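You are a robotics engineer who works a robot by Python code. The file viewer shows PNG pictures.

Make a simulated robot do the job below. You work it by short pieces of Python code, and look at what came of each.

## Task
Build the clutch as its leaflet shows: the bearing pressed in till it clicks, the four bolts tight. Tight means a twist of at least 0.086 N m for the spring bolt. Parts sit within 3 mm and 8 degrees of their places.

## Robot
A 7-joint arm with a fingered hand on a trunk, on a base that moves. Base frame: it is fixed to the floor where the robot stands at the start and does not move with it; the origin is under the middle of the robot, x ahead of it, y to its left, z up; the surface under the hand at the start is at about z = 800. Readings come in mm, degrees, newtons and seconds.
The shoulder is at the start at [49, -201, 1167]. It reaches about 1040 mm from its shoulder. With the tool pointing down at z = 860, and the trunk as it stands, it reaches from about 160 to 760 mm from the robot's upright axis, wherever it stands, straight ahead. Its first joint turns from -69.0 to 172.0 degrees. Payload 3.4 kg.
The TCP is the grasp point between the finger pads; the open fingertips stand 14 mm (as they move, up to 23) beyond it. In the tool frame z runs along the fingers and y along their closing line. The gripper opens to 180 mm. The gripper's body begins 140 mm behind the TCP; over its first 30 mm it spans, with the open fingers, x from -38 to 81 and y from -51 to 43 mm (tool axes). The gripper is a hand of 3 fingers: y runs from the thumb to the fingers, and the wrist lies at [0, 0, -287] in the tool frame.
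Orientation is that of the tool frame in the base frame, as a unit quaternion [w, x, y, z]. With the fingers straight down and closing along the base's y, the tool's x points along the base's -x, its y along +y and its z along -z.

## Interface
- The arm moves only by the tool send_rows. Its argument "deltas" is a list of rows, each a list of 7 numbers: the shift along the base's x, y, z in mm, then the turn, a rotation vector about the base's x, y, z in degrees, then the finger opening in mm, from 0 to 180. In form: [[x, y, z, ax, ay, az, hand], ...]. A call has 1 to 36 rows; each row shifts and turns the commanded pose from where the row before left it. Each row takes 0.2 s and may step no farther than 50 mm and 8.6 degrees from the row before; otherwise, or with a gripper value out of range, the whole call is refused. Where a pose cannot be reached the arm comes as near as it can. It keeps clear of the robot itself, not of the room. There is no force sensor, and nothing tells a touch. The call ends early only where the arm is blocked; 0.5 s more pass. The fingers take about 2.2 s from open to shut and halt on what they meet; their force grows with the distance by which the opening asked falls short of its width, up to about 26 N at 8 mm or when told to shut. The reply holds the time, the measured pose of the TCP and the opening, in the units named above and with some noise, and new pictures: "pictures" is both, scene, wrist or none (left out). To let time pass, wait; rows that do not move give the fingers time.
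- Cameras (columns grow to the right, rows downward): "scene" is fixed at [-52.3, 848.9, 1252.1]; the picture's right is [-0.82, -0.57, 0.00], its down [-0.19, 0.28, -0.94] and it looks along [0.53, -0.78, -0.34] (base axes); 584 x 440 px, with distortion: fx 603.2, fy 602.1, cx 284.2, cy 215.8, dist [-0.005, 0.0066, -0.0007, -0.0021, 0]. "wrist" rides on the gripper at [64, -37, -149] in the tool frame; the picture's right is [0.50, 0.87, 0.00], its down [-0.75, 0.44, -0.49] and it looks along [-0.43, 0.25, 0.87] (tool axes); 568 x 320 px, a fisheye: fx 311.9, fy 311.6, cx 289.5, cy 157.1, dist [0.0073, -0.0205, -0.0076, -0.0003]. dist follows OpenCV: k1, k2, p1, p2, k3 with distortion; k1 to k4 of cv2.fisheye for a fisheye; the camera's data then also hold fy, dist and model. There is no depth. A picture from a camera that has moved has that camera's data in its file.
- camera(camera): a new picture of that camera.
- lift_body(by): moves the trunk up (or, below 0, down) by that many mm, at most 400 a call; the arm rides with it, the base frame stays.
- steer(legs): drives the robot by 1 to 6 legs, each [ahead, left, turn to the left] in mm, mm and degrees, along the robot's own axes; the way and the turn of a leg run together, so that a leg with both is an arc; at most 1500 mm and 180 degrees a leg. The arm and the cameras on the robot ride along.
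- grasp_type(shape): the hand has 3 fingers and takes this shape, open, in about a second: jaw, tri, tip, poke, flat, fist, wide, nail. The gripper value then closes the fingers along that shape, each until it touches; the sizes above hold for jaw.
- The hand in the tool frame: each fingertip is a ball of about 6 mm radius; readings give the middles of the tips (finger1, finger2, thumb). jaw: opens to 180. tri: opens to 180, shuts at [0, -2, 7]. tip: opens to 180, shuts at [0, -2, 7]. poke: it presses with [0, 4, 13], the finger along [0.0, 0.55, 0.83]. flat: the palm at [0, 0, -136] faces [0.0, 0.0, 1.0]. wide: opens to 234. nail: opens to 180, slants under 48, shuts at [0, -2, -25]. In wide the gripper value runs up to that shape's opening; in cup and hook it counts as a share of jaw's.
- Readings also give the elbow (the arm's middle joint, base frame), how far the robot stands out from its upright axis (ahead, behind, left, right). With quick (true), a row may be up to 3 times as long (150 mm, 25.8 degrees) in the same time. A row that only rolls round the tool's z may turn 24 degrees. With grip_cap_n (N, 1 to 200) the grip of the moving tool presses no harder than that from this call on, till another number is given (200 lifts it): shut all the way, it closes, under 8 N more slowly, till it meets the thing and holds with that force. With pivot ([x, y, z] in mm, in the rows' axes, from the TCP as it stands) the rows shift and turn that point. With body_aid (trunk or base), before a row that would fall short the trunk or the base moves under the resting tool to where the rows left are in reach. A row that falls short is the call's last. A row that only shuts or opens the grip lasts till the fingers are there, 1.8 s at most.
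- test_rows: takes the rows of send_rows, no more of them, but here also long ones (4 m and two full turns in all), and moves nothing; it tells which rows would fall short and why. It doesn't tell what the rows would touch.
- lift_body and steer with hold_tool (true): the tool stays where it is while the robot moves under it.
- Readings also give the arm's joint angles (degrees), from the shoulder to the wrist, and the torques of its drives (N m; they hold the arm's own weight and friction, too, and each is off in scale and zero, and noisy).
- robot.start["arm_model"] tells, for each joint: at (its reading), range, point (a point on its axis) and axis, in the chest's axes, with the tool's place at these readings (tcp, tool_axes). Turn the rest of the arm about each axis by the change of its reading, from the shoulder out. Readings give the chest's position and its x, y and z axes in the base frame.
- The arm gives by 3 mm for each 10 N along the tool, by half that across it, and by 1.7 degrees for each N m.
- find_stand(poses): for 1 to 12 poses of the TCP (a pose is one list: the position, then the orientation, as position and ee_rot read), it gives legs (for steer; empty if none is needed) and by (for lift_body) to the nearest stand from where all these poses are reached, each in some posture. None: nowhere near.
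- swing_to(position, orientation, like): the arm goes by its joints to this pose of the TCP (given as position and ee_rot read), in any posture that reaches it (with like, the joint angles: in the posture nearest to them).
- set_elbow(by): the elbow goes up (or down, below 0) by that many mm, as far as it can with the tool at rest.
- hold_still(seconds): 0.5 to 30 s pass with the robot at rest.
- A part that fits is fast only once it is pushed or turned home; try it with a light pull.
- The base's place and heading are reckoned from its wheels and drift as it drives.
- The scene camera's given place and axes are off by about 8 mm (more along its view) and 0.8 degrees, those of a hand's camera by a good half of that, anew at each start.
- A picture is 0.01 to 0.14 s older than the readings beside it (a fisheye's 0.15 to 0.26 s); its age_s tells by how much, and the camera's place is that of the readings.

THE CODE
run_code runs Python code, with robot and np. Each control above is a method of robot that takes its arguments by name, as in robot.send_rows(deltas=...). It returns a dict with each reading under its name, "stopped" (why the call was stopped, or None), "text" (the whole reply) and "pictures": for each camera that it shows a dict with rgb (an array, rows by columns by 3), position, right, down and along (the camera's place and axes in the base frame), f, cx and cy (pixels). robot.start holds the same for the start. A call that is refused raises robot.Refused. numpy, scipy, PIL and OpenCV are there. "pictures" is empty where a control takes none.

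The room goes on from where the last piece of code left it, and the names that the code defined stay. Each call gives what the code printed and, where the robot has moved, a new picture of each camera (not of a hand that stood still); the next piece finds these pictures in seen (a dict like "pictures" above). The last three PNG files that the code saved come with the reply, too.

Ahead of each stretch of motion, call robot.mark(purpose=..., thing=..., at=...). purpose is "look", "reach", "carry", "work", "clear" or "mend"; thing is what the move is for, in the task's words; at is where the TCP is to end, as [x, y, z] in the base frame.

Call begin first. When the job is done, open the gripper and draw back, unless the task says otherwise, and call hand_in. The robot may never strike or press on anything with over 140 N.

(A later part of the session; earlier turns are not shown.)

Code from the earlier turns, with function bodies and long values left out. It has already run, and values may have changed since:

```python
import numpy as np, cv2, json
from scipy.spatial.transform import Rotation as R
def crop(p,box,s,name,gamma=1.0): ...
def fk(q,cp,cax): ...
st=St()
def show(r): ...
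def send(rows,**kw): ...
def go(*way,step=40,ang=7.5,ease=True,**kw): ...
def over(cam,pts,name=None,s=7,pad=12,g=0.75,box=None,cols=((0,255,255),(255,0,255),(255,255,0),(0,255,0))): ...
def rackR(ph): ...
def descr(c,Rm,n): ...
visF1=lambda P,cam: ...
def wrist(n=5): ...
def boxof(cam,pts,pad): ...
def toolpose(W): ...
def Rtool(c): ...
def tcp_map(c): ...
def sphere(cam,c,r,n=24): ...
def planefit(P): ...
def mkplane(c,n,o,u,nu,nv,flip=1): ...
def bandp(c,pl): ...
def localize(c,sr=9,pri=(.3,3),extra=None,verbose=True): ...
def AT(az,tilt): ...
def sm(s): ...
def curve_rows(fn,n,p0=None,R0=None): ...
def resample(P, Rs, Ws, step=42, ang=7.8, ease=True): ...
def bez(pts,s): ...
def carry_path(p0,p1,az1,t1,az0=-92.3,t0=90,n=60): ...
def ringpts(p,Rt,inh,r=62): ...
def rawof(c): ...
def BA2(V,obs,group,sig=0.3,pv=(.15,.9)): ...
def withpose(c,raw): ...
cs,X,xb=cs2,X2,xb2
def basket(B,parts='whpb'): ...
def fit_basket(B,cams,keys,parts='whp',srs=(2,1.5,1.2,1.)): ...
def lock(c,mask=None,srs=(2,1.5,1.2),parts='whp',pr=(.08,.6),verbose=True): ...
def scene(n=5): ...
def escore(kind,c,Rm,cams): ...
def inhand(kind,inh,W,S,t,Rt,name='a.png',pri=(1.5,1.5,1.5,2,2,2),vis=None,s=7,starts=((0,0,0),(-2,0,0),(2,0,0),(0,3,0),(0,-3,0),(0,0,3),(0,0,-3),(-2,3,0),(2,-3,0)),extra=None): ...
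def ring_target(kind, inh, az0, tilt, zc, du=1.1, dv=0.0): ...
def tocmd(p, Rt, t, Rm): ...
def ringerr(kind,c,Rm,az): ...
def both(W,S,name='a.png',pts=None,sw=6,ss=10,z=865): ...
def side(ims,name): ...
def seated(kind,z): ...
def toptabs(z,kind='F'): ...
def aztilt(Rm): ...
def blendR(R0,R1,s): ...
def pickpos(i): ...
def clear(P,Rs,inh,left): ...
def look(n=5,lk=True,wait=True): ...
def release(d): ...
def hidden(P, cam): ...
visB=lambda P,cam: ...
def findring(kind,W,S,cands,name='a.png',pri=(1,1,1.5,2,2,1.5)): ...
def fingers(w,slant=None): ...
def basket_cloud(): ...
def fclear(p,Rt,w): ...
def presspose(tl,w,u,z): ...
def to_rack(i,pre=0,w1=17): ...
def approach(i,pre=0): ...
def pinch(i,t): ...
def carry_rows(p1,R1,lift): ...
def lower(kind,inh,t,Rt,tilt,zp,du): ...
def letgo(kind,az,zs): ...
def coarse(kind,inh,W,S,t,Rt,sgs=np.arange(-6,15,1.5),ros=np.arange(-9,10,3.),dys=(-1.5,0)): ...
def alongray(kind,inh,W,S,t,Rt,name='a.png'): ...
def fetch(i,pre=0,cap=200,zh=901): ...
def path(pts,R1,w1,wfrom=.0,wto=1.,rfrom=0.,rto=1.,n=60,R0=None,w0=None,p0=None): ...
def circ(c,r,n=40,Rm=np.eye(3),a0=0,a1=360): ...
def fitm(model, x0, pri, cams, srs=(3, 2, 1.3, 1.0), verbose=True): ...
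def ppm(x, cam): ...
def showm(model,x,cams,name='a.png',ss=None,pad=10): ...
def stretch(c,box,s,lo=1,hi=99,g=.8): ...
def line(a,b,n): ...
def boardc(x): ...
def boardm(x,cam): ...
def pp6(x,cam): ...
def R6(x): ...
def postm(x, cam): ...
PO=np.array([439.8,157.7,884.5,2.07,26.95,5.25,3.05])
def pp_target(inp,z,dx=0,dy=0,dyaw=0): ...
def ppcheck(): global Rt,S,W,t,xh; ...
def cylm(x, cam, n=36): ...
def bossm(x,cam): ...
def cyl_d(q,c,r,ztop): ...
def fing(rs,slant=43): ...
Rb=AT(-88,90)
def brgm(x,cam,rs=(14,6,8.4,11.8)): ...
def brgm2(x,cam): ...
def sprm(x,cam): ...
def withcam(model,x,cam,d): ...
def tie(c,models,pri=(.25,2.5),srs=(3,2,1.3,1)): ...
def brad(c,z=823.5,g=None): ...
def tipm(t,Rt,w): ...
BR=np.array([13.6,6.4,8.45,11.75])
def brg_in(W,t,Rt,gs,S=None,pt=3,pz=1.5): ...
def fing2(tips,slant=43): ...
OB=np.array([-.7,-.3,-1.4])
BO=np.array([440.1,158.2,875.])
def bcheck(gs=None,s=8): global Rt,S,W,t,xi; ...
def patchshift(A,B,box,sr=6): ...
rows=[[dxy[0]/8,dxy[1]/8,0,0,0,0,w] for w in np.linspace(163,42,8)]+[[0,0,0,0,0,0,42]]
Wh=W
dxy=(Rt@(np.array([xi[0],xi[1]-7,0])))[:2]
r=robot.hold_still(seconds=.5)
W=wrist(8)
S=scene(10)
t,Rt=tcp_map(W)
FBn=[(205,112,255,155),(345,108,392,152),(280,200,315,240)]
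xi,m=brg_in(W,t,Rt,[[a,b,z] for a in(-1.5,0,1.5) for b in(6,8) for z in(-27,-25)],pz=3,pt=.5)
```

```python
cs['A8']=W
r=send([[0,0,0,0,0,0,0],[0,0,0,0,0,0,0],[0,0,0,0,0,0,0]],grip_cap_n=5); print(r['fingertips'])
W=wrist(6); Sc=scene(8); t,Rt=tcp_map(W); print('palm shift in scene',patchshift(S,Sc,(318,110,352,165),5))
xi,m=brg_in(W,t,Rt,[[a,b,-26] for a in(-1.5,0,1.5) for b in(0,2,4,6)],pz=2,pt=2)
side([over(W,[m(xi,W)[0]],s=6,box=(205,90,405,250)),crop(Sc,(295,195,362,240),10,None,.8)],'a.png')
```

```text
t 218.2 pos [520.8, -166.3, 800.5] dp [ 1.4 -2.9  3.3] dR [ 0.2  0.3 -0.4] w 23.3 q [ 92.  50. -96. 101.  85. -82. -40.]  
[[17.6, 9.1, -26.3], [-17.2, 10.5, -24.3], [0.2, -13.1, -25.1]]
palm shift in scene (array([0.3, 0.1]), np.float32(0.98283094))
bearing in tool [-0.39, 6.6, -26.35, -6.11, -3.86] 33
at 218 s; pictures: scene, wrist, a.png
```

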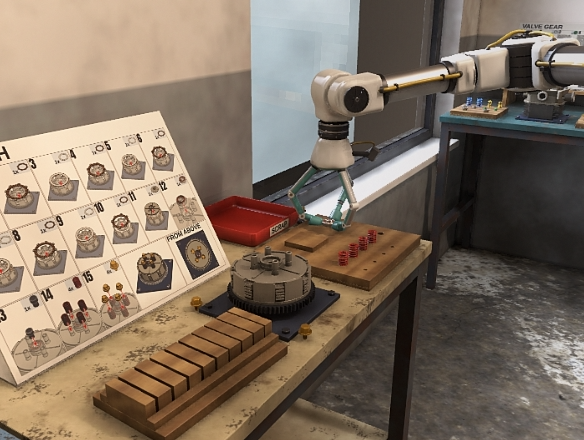

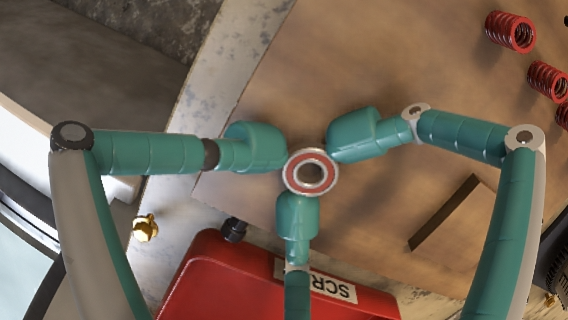

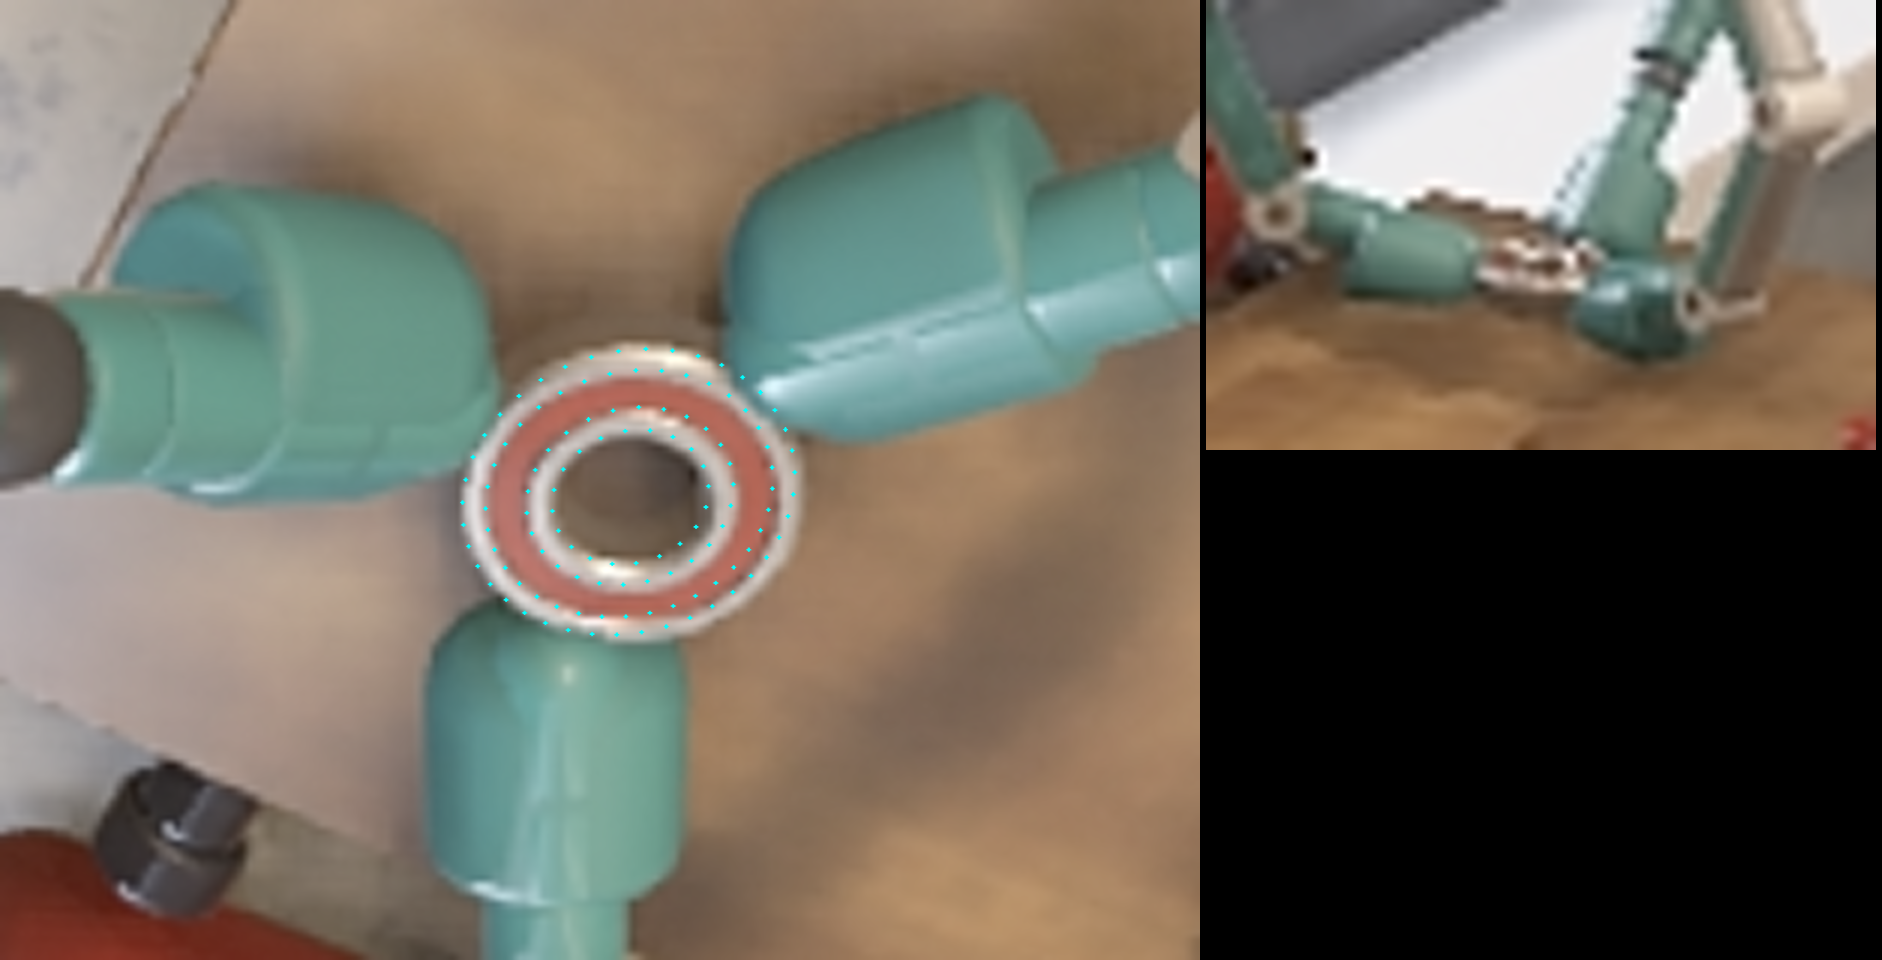

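```python
robot.mark(purpose='carry',thing='bearing',at=[440.,154.,856.])
W0_=W
r=send([[0,0,4,0,0,0,0],[0,0,8,0,0,0,0]]); print(r['fingertips'])
W1_=wrist(6); print(patchshift(W0_,W1_,(293,155,330,190)))
r=robot.hold_still(seconds=2); show(r); print(r['fingertips'])
W=wrist(6); Sc=scene(8); t,Rt=tcp_map(W); print(patchshift(W1_,W,(293,155,330,190)))
xi,m=brg_in(W,t,Rt,[[a,b,z,c,d] for a in(-1,1) for b in(4,6) for z in(-29,-27) for c,d in((0,0),(-4,-3))],pz=2,pt=4)
side([over(W,[m(xi,W)[0]],s=6,box=(205,90,405,250)),crop(Sc,(295,195,362,240),10,None,.8)],'a.png')
```

```text
t 219.1 pos [519.7, -166.2, 811.0] dp [ 0.3 -2.8  1.8] dR [ 0.2  0.5 -0.4] w 22.7 q [ 93.  50. -96. 102.  86. -83. -40.]  
[[19.1, 9.9, -24.6], [-17.2, 10.5, -24.3], [0.4, -12.1, -25.7]]
(array([0.4, 0.2]), np.float32(0.93818676))
t 221.1 pos [519.8, -166.4, 811.1] dp [ 0.4 -3.   1.9] dR [ 0.2  0.5 -0.4] w 22.7 q [ 93.  50. -96. 102.  86. -83. -40.]  
[[19.1, 9.9, -24.6], [-17.2, 10.5, -24.3], [0.4, -12.1, -25.7]]
(array([0., 0.]), np.float32(0.9989264))
bearing in tool [-0.15, 6.74, -27.95, -1.33, 0.68] 58
at 221 s; pictures: scene, wrist, a.png
```

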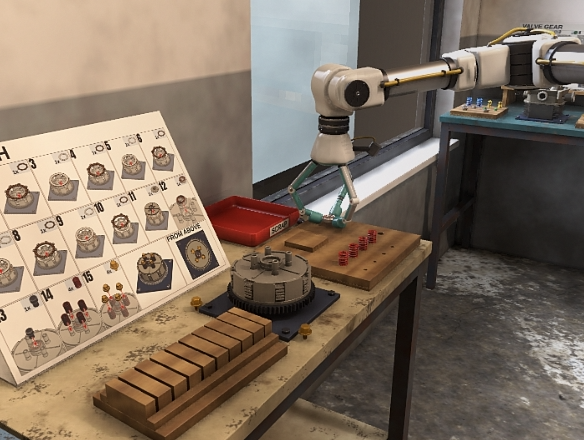

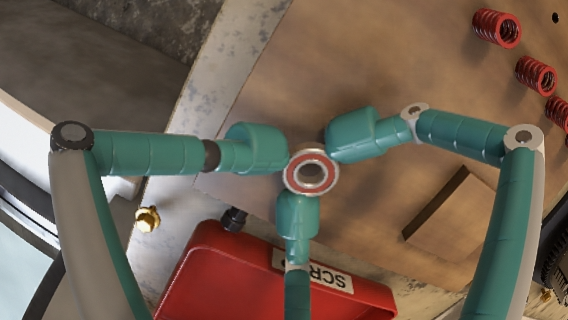

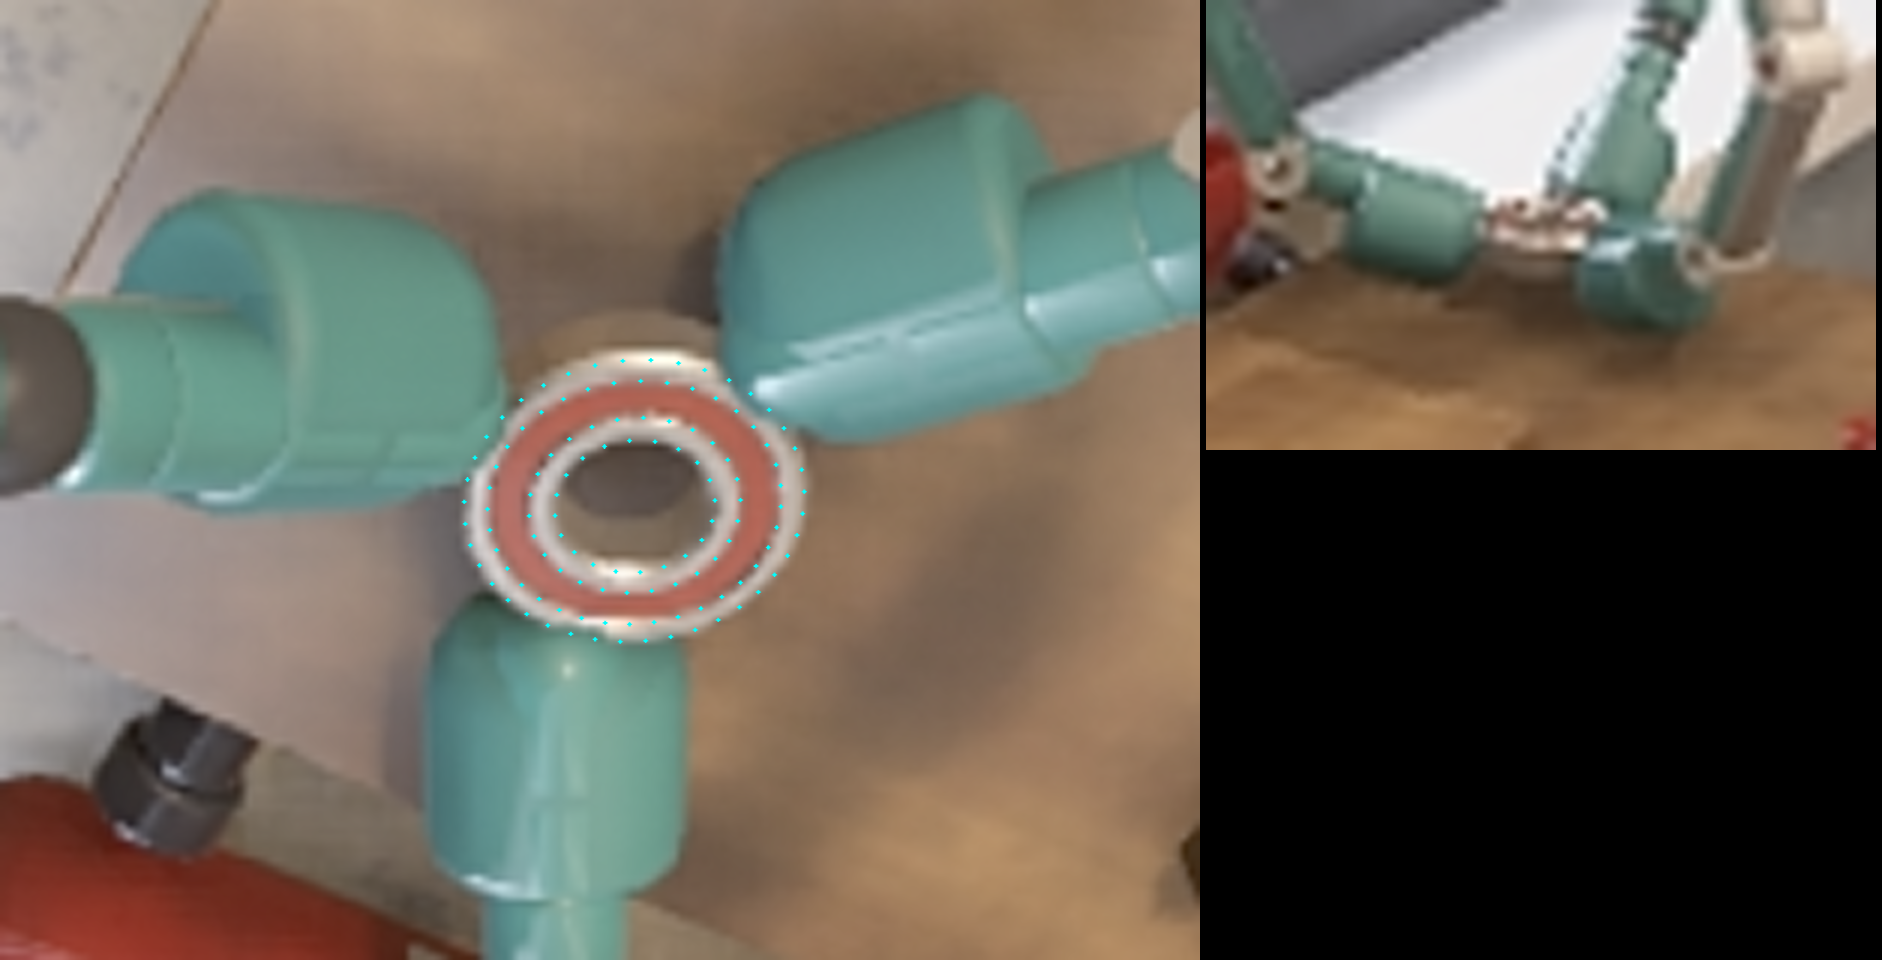

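```python
pc=np.array([*BO[:2],897.])-Rb@xi[:3]-OB; print(pc)
P,Rs,Ws=path([st.p+[0,0,85],[pc[0]+28,pc[1]-100,912],pc+[0,0,40],pc],st.R,0)
rows=resample(P,Rs,Ws,step=34); print(len(rows),robot.test_rows(deltas=rows)['text'][:30])
r=send(rows); print(r['fingertips'])
def bcheck(gs=None,s=7):
    global W,S,t,Rt,xi
    W,S,t,Rt=look(lk=False)
    xi,m=brg_in(W,t,Rt,gs or [xi[:5]],pz=.5); c=t+Rt@xi[:3]; print('bearing top',np.round(c,2).tolist(),'off boss',np.round(c[:2]-BO[:2],2).tolist())
    side([over(cm,[m(xi,cm)[0][:40],bossm([*BO,16.9,14.5],cm)[0],postm(PO,cm)[0]],s=s_,box=b) for cm,s_,b in((W,s,(235,95,385,245)),(S,13,(238,228,302,285)))],'a.png')
bcheck()
```

```text
[440.9 151.8 870.5]
13 every row is in reach
fingerti
t 224.2 pos [442.3, 149.3, 872.5] dp [ 1.4 -2.5  2. ] dR [ 0.2  0.4 -0.4] w 22.6 q [ 98.  19. -93. 108.  91. -88.  -4.]  
[[17.9, 10.5, -26.3], [-17.2, 10.5, -24.3], [-0.4, -12.6, -26.2]]
t 224.7 pos [442.3, 149.3, 872.5] dp [ 1.4 -2.5  2. ] dR [ 0.2  0.  -0.3] w 22.6 q [ 98.  19. -93. 108.  91. -87.  -4.]  
loc 44 [-0.1  0.1  0.1 -1.2 -0.8  0.2] med 0.09
tcp map [440.8 151.5 868.6] minus cmd [-0.  -0.3 -1.9] rot [ 0.2  0.2 -0.4]
bearing in tool [-0.22, 6.71, -27.87, -0.29, 1.16] 58
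bearing top [440.61, 158.16, 896.47] off boss [0.51, -0.04]
at 225 s; pictures: scene, wrist, a.png
```

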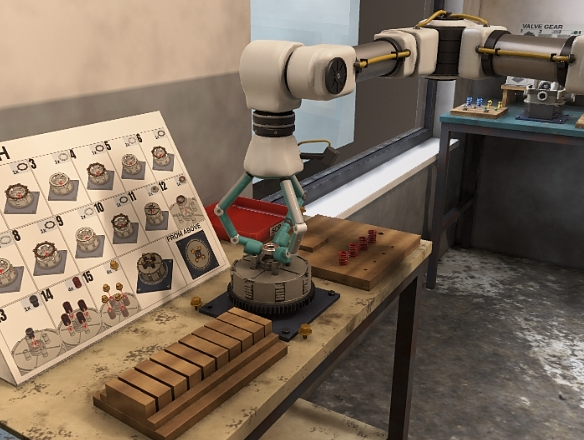

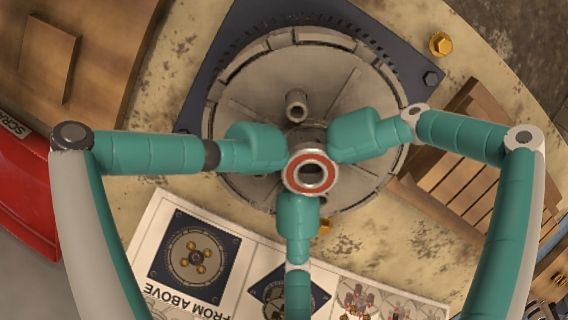

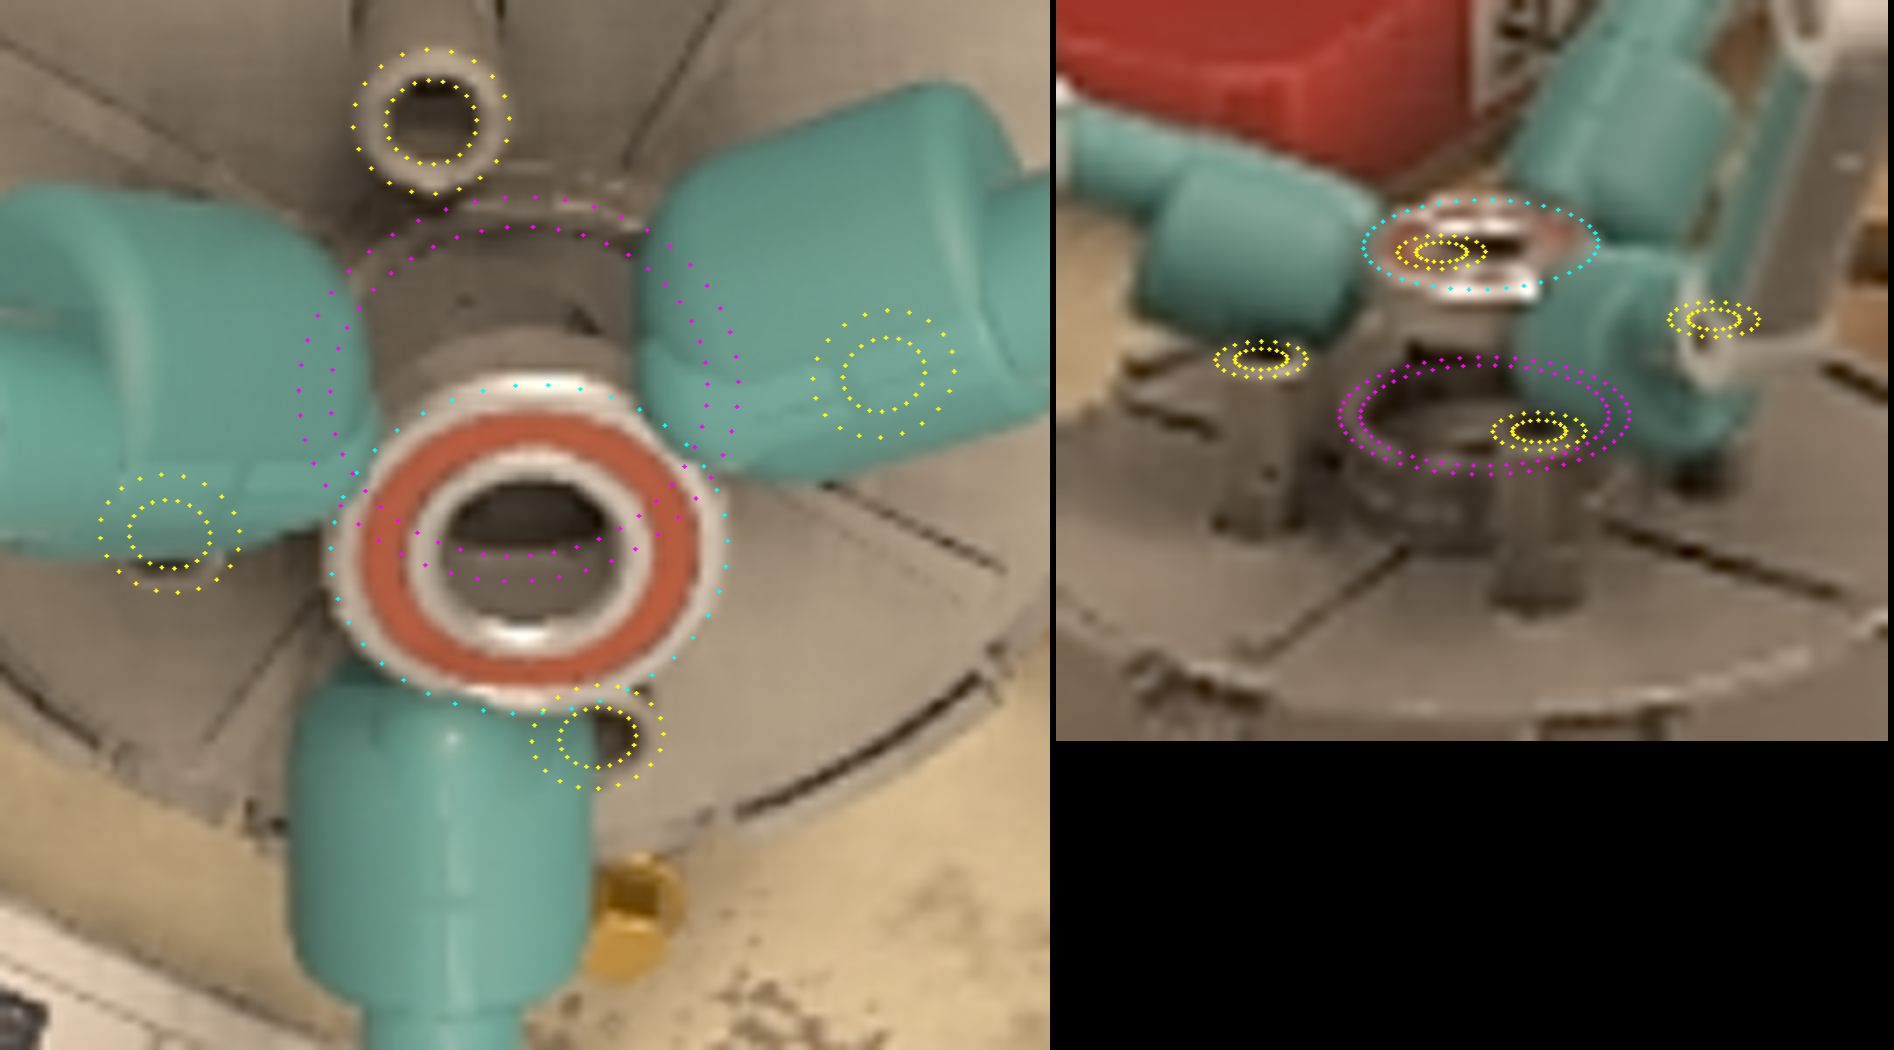

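```python
BO[2]=875.6
r=send([[-.3,0,-4,0,0,0,0],[0,0,-4.5,0,0,0,0],[0,0,-3,0,0,0,0]]); print(r['fingertips']); bcheck()
```

```text
t 225.6 pos [442.0, 151.0, 861.6] dp [ 1.4 -0.8  2.6] dR [ 0.2  0.  -0.3] w 22.6 q [ 98.  19. -94. 108.  90. -86.  -4.]  
[[17.9, 10.5, -26.3], [-17.2, 10.5, -24.3], [-0.4, -12.6, -26.2]]
t 226.1 pos [441.8, 151.0, 861.4] dp [ 1.2 -0.8  2.4] dR [ 0.2  0.  -0.3] w 22.6 q [ 98.  19. -94. 108.  90. -86.  -4.]  
loc 38 [-0.1  0.  -0.1 -1.9 -1.3  0.3] med 0.10
tcp map [440.5 151.4 857.6] minus cmd [-0.  -0.3 -1.4] rot [ 0.2  0.2 -0.4]
bearing in tool [-0.37, 6.85, -27.65, 0.05, 0.62] 60
bearing top [440.44, 158.29, 885.23] off boss [0.34, 0.09]
at 226 s; pictures: scene, wrist, a.png
```

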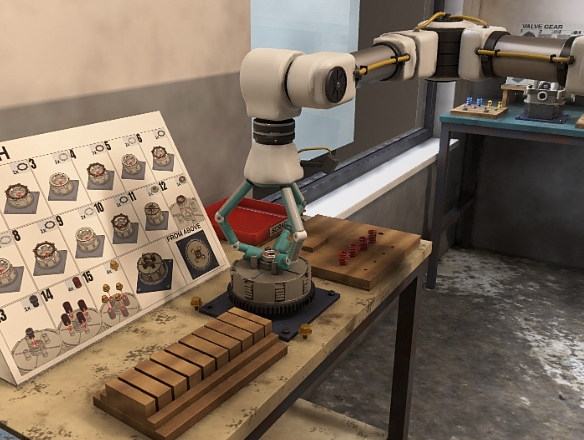

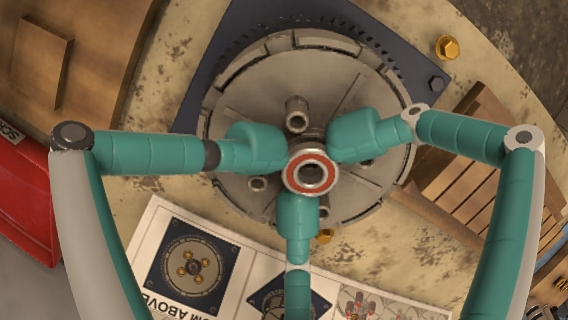

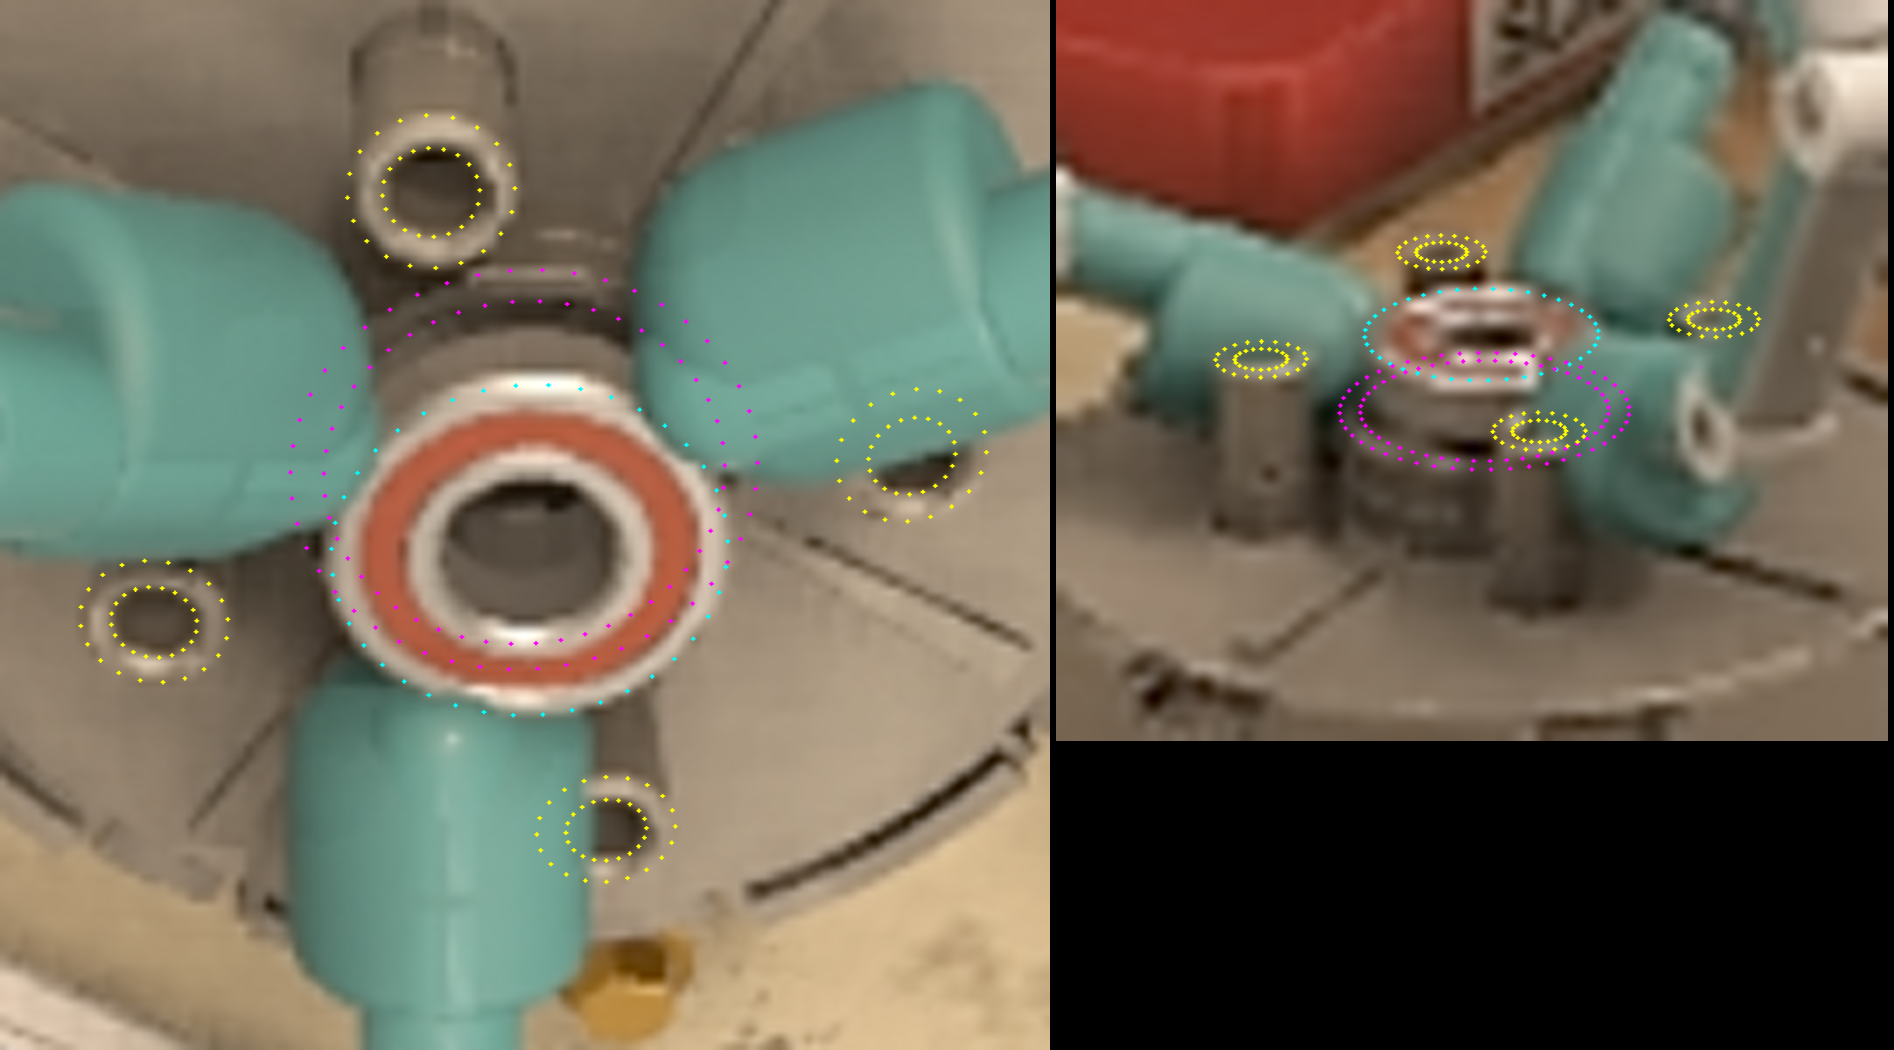

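```python
r=send([[-.3,-.4,-1.4,0,0,0,0],[0,0,0,0,0,0,0],[0,0,0,0,0,0,38],[0,0,0,0,0,0,38]]); print(r['fingertips'])
def bseen(zs=(876,878,880,882,884),name='a.png',box=(235,95,385,245)):
    global W,S,t,Rt
    W,S,t,Rt=look(lk=False)
    def m(x,cam):
        P,T,v=brgm(np.zeros(3),cam,BR); Q=R.from_rotvec(np.radians([x[3],x[4],0])).as_matrix()
        if cam['model']!='fisheye': v=v*np.r_[np.ones(60),np.zeros(62)]*.6
        return P@Q.T+x[:3],T@Q.T,v
    os_=sorted((fitm(m,[BO[0]+a,BO[1]+b,z,0,0],[1.5,1.5,1.5,4,4],[W,S],srs=(1.5,1.2,1.,1.),verbose=False) for z in zs for a,b in((0,0),(1,-1),(-1,1))),key=lambda o:-o[1])
    for x,sco in os_[:4]: print(np.round(x,2).tolist(),round(sco))
    x=os_[0][0]
    side([over(cm,[m(x,cm)[0][:60],bossm([*BO,16.9,14.5],cm)[0][:48]],s=s_,box=b) for cm,s_,b in((W,7,box),(S,17,(248,238,296,278)))],name); return x
xB=bseen()
```

```text
t 227.7 pos [441.1, 148.7, 860.1] dp [ 0.8 -2.7  2.5] dR [ 0.2  0.  -0.3] w 38.0 q [ 98.  20. -94. 108.  90. -86.  -4.]  
[[22.9, 13.0, -24.3], [-22.4, 13.3, -25.3], [0.5, -24.8, -24.6]]
t 228.2 pos [441.1, 148.7, 860.1] dp [ 0.8 -2.7  2.5] dR [ 0.2  0.  -0.3] w 38.2 q [ 98.  20. -94. 108.  90. -86.  -4.]  
loc 39 [-0.  -0.1  0.1 -1.6 -0.5 -0.3] med 0.09
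tcp map [440.  150.7 856.3] minus cmd [-0.2 -0.6 -1.2] rot [ 0.2  0.1 -0.4]
[440.62, 158.59, 877.77, -0.12, -0.18] 83
[440.35, 158.37, 878.34, -0.52, 0.29] 80
[441.3, 157.26, 876.58, 2.08, -1.14] 46
[439.8, 160.06, 874.85, -1.71, 4.8] 46
at 228 s; pictures: scene, wrist, a.png
```

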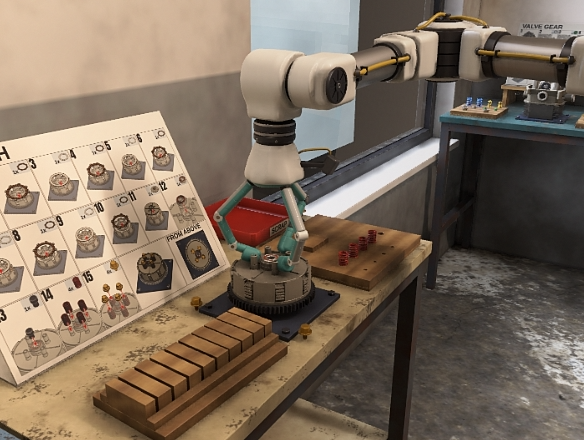

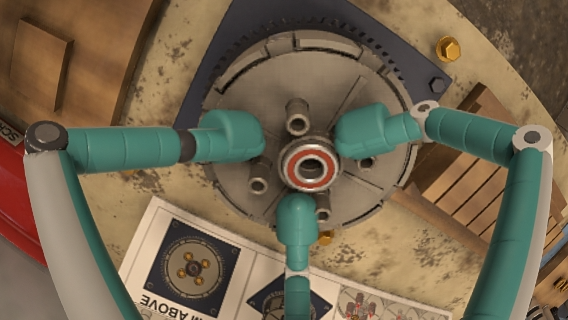

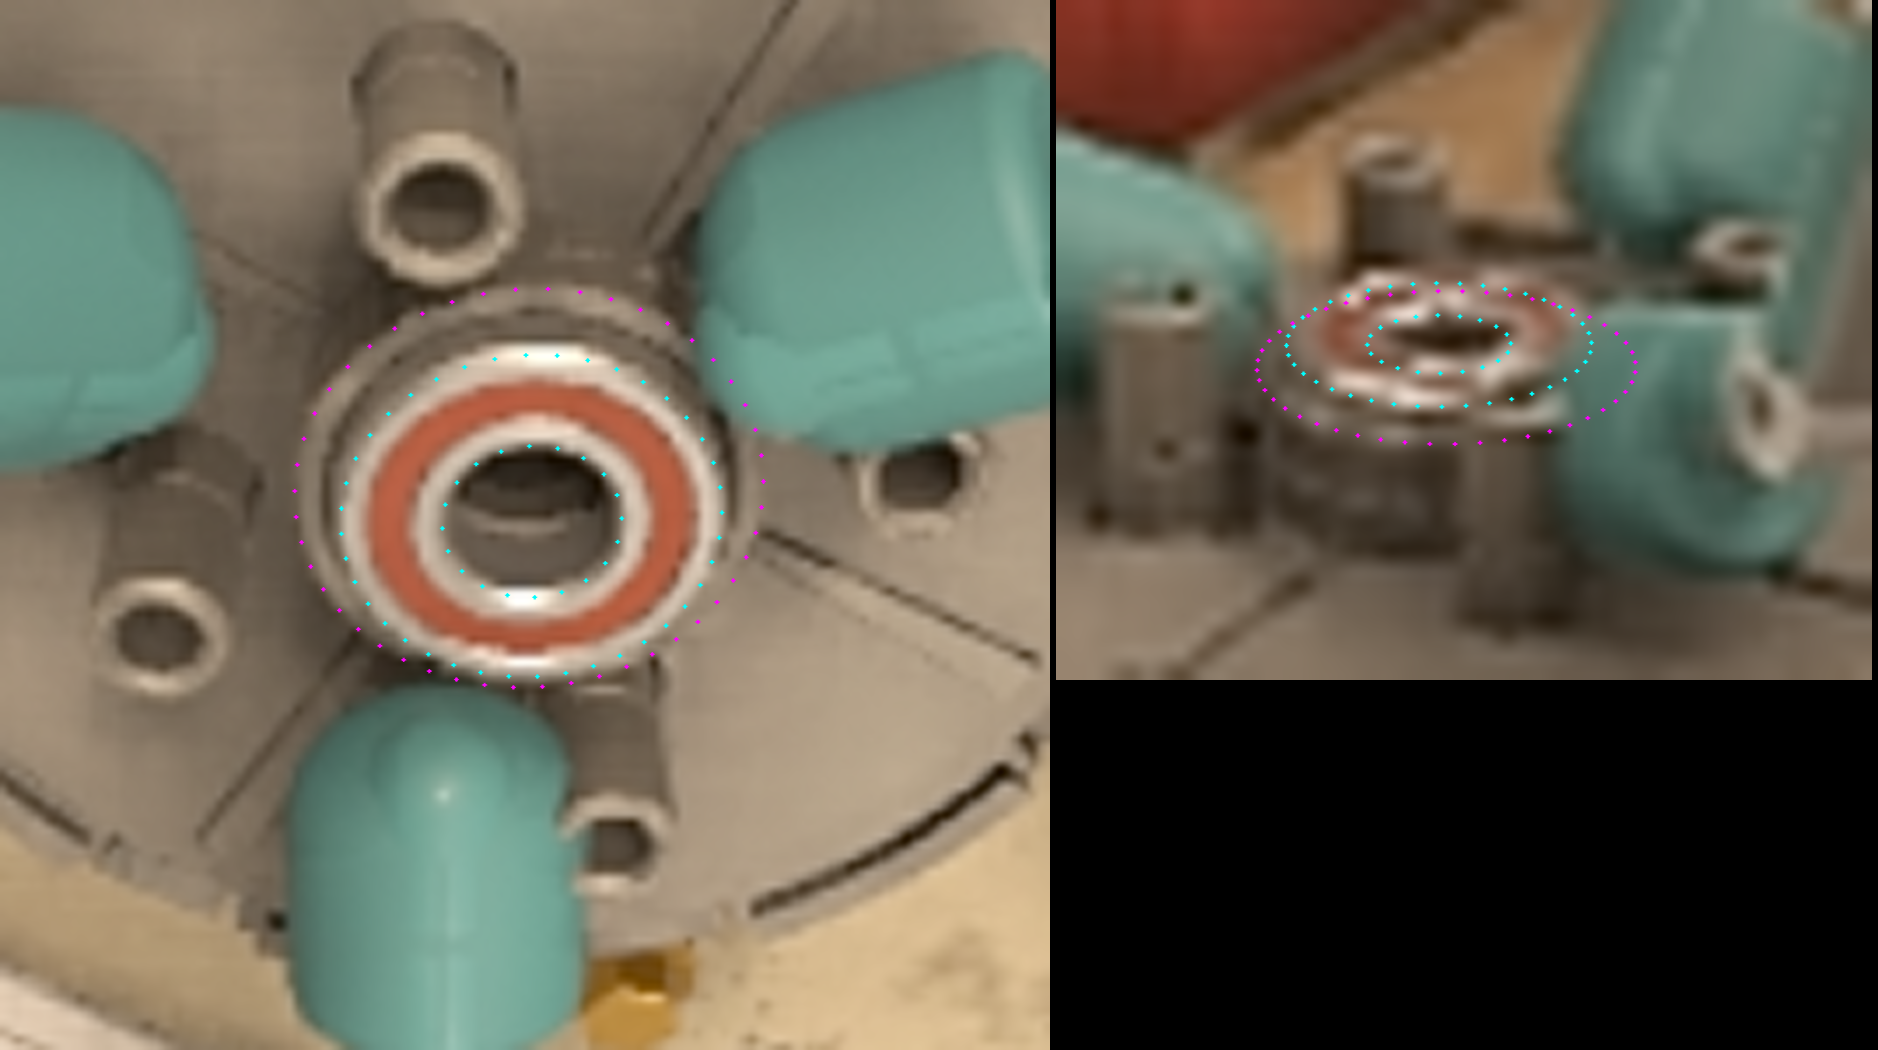

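```python
cs['B0']=W; SB0=S
robot.mark(purpose='reach',thing='bearing',at=[440.6,158.9,893.5])
tgt=np.array([440.3,158.3,912])-(t-st.p)
r=go((st.p+[0,0,12],st.R,38),(tgt,st.R,38),step=25)
r=robot.grasp_type(shape='jaw'); st.w=180.; st.last=r
W,S,t,Rt=look(lk=False,wait=False); cs['B1']=W; SB1=S
def seatm(x,cam):
    # boss centre (x,y,z), bearing's offset from it (dx,dy,dz), tilts
    P,T,v=brgm(np.zeros(3),cam,BR); Q=R.from_rotvec(np.radians([x[6],x[7],0])).as_matrix(); P=P@Q.T+x[:3]+x[3:6]; T=T@Q.T
    if cam['model']!='fisheye': v=v*np.r_[np.ones(60),np.zeros(62)]*.6
    a,ta=circ(x[:3],16.9,48); e=cam['position']-x[:3]; eh=e[:2]/np.linalg.norm(e[:2]); va=((a-x[:3])[:,:2]@eh>-8)*1.
    return np.vstack([P,a]),np.vstack([T,ta]),np.r_[v,va]
xs0,_=fitm(seatm,[*BO,.2,.1,2.8,0,0],[.5,.5,.5,.7,.7,1,1,1],[W,S],srs=(1.5,1.2,1,1))
showm(seatm,xs0,[W,S],ss=(13,22),pad=8)
```

```text
t 229.4 pos [442.4, 157.7, 914.9] dp [ 1.9 -1.2  1.7] dR [ 0.3  0.2 -0.4] w 38.2 q [102.  18. -90. 106.  95. -90.  -4.]  
loc 63 [ 0.  -0.1  0.  -2.3 -1.1 -0. ] med 0.06
tcp map [439.9 159.2 912.2] minus cmd [-0.6  0.3 -1. ] rot [ 0.2  0.2 -0.4]
fit [440.02 158.16 874.99   0.55   0.15   2.6   -0.15  -0.29] score 148 of 201
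at 230 s; pictures: scene, wrist, a.png
```

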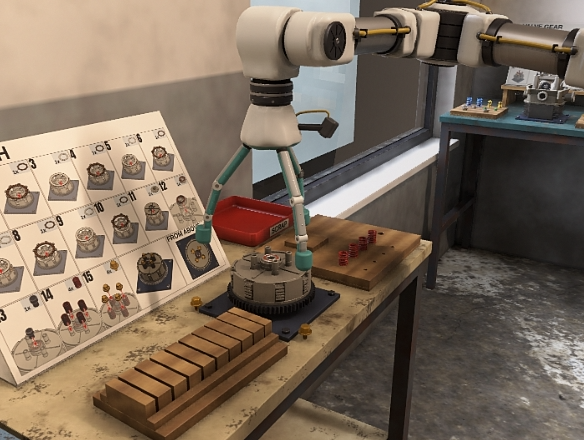

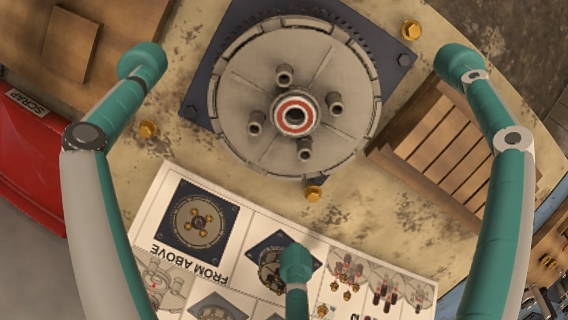

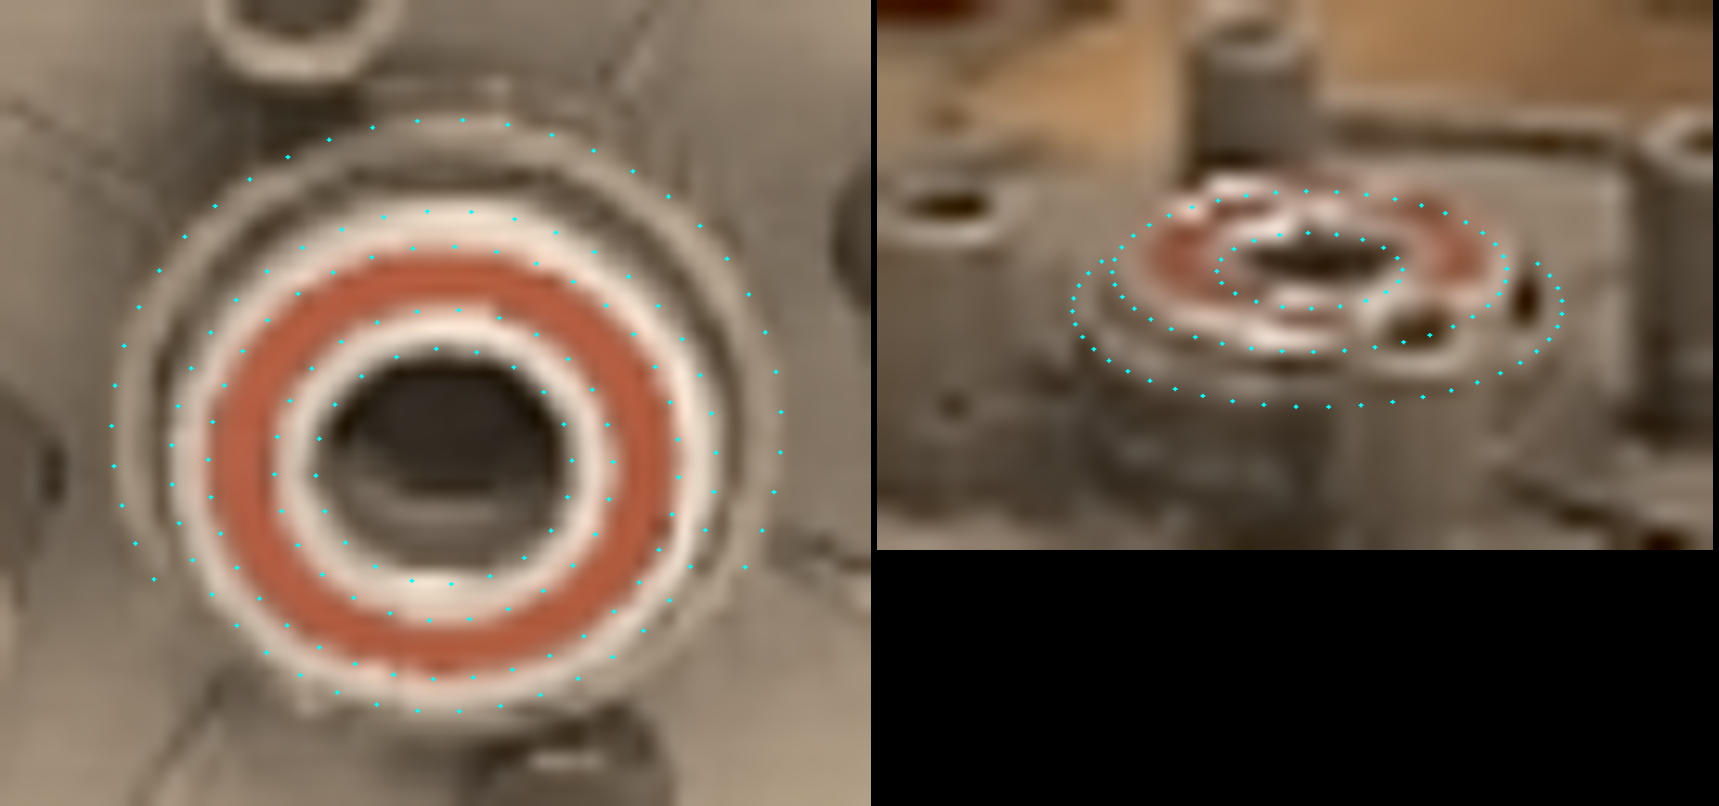

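```python
def jac(r):
    q=np.array(r['joint angles'],float); cp=np.array(r['chest position']); ca=r['chest axes']; p0,R0,_=fk(q,cp,ca); J=np.zeros((6,7))
    for i in range(7):
        d=np.zeros(7); d[i]=.01; p,Rm,_=fk(q+d,cp,ca); J[:3,i]=(p-p0)/1000/np.radians(.01); J[3:,i]=R.from_matrix(Rm@R0.T).as_rotvec()/np.radians(.01)
    return J
def force(r,r0):
    J=jac(r); dt=np.array(r['joint torques'])-np.array(r0['joint torques']); w=np.array([1,1,1,1,2,2,2.])
    F=np.linalg.lstsq(J[:3].T*w[:,None],dt*w,rcond=None)[0]; print('force on the work',F,'d torque',np.round(dt,2).tolist()); return F
off=t-st.p; pc=np.array([440.4,158.3,893.5])-off
ws=np.linspace(163,11,10); rows=[[0,0,0,0,0,0,w] for w in ws]
for k in range(10): rows[k][:3]=list((pc+[0,0,10]-st.p)/10)
rows+=[[0,0,-2,0,0,0,11],[0,0,-4,0,0,0,11],[0,0,-4,0,0,0,11]]
r0=send(rows,grip_cap_n=200); print(r0['fingertips']); Sp0=scene(8)
robot.mark(purpose='work',thing='bearing',at=list(map(float,pc-[0,0,4])))
r=send([[0,0,-3,0,0,0,11]]*4); print(r['fingertips']); force(r,r0); Sp1=scene(8); print(patchshift(Sp0,Sp1,(250,125,295,185),8))
crop(Sp1,(235,215,310,285),12,'a.png',.75);
```

```text
t 238.2 pos [440.3, 156.0, 897.1] dp [-0.7 -2.   2.6] dR [ 0.3  0.2 -0.4] w 10.1 q [100.  19. -91. 107.  93. -89.  -4.]  
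[[9.7, 5.7, 6.7], [-10.2, 5.9, 7.2], [-0.1, -12.5, 6.8]]
t 239.4 pos [441.0, 155.8, 893.5] dp [-0.  -2.2 11. ] dR [ 0.3 -0.1 -0.5] w 12.9 q [ 99.  18. -92. 106.  92. -88.  -4.]  
[[9.7, 5.7, 6.7], [-10.5, 5.1, 7.1], [-0.1, -12.5, 6.8]]
force on the work [  1.    1.5 -12.5] d torque [-5.15, -0.96, -5.26, -0.12, 0.72, 0.53, 0.07]
(array([-0.1,  0.9]), np.float32(0.9332999))
at 239 s; pictures: scene, wrist, a.png
```

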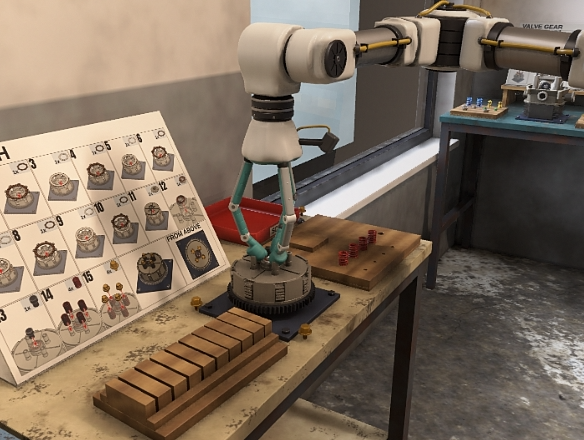

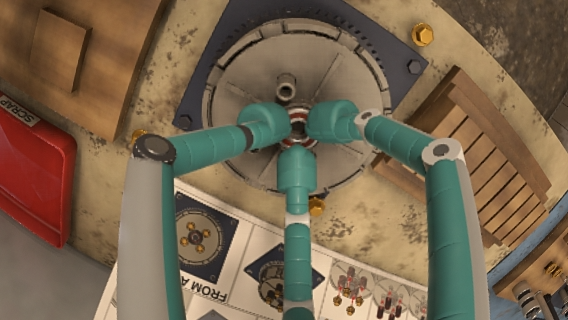

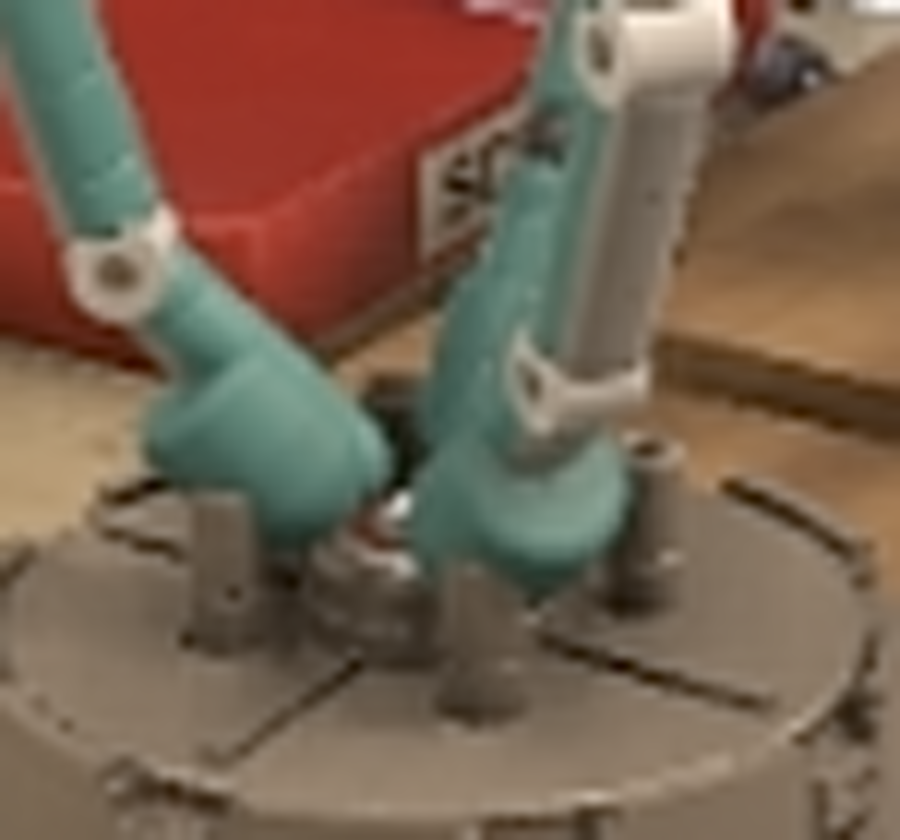

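```python
Wp1=wrist(6); r1=r; print(r0['chest position'],r1['chest position'],r0['joint angles'],r1['joint angles'])
r=send([[0,0,-2.5,0,0,0,11]]*4); print(r['fingertips'],r['chest position']); force(r,r0); Sp2=scene(8); print(patchshift(Sp1,Sp2,(250,125,295,185),8))
Wp2=wrist(6)
side([crop(Wp1,(262,70,338,160),8,None,.6),crop(Wp2,(262,70,338,160),8,None,.6),crop(Sp2,(250,240,296,280),14,None,.7)],'a.png')
```

```text
[-64.6, 98.9, 1165.0] [-68.1, 97.5, 1167.3] [99.9, 18.6, -91.2, 107.1, 93.2, -89.0, -3.9] [99.4, 18.4, -91.9, 106.5, 92.5, -88.3, -4.3]
t 240.8 pos [442.6, 155.2, 891.0] dp [ 1.6 -2.8 18.5] dR [ 0.1 -0.2 -0.5] w 15.2 q [ 99.  18. -92. 106.  92. -88.  -4.]  
[[5.3, 3.2, 4.4], [-3.0, 1.3, 4.4], [0.3, -6.2, 3.0]] [-70.3, 96.3, 1168.2]
force on the work [  2.    6.  -21.5] d torque [-9.27, -2.58, -7.6, 0.44, 1.19, 2.01, 0.08]
(array([-0.1,  1.7]), np.float32(0.8882239))
at 241 s; pictures: scene, wrist, a.png
```

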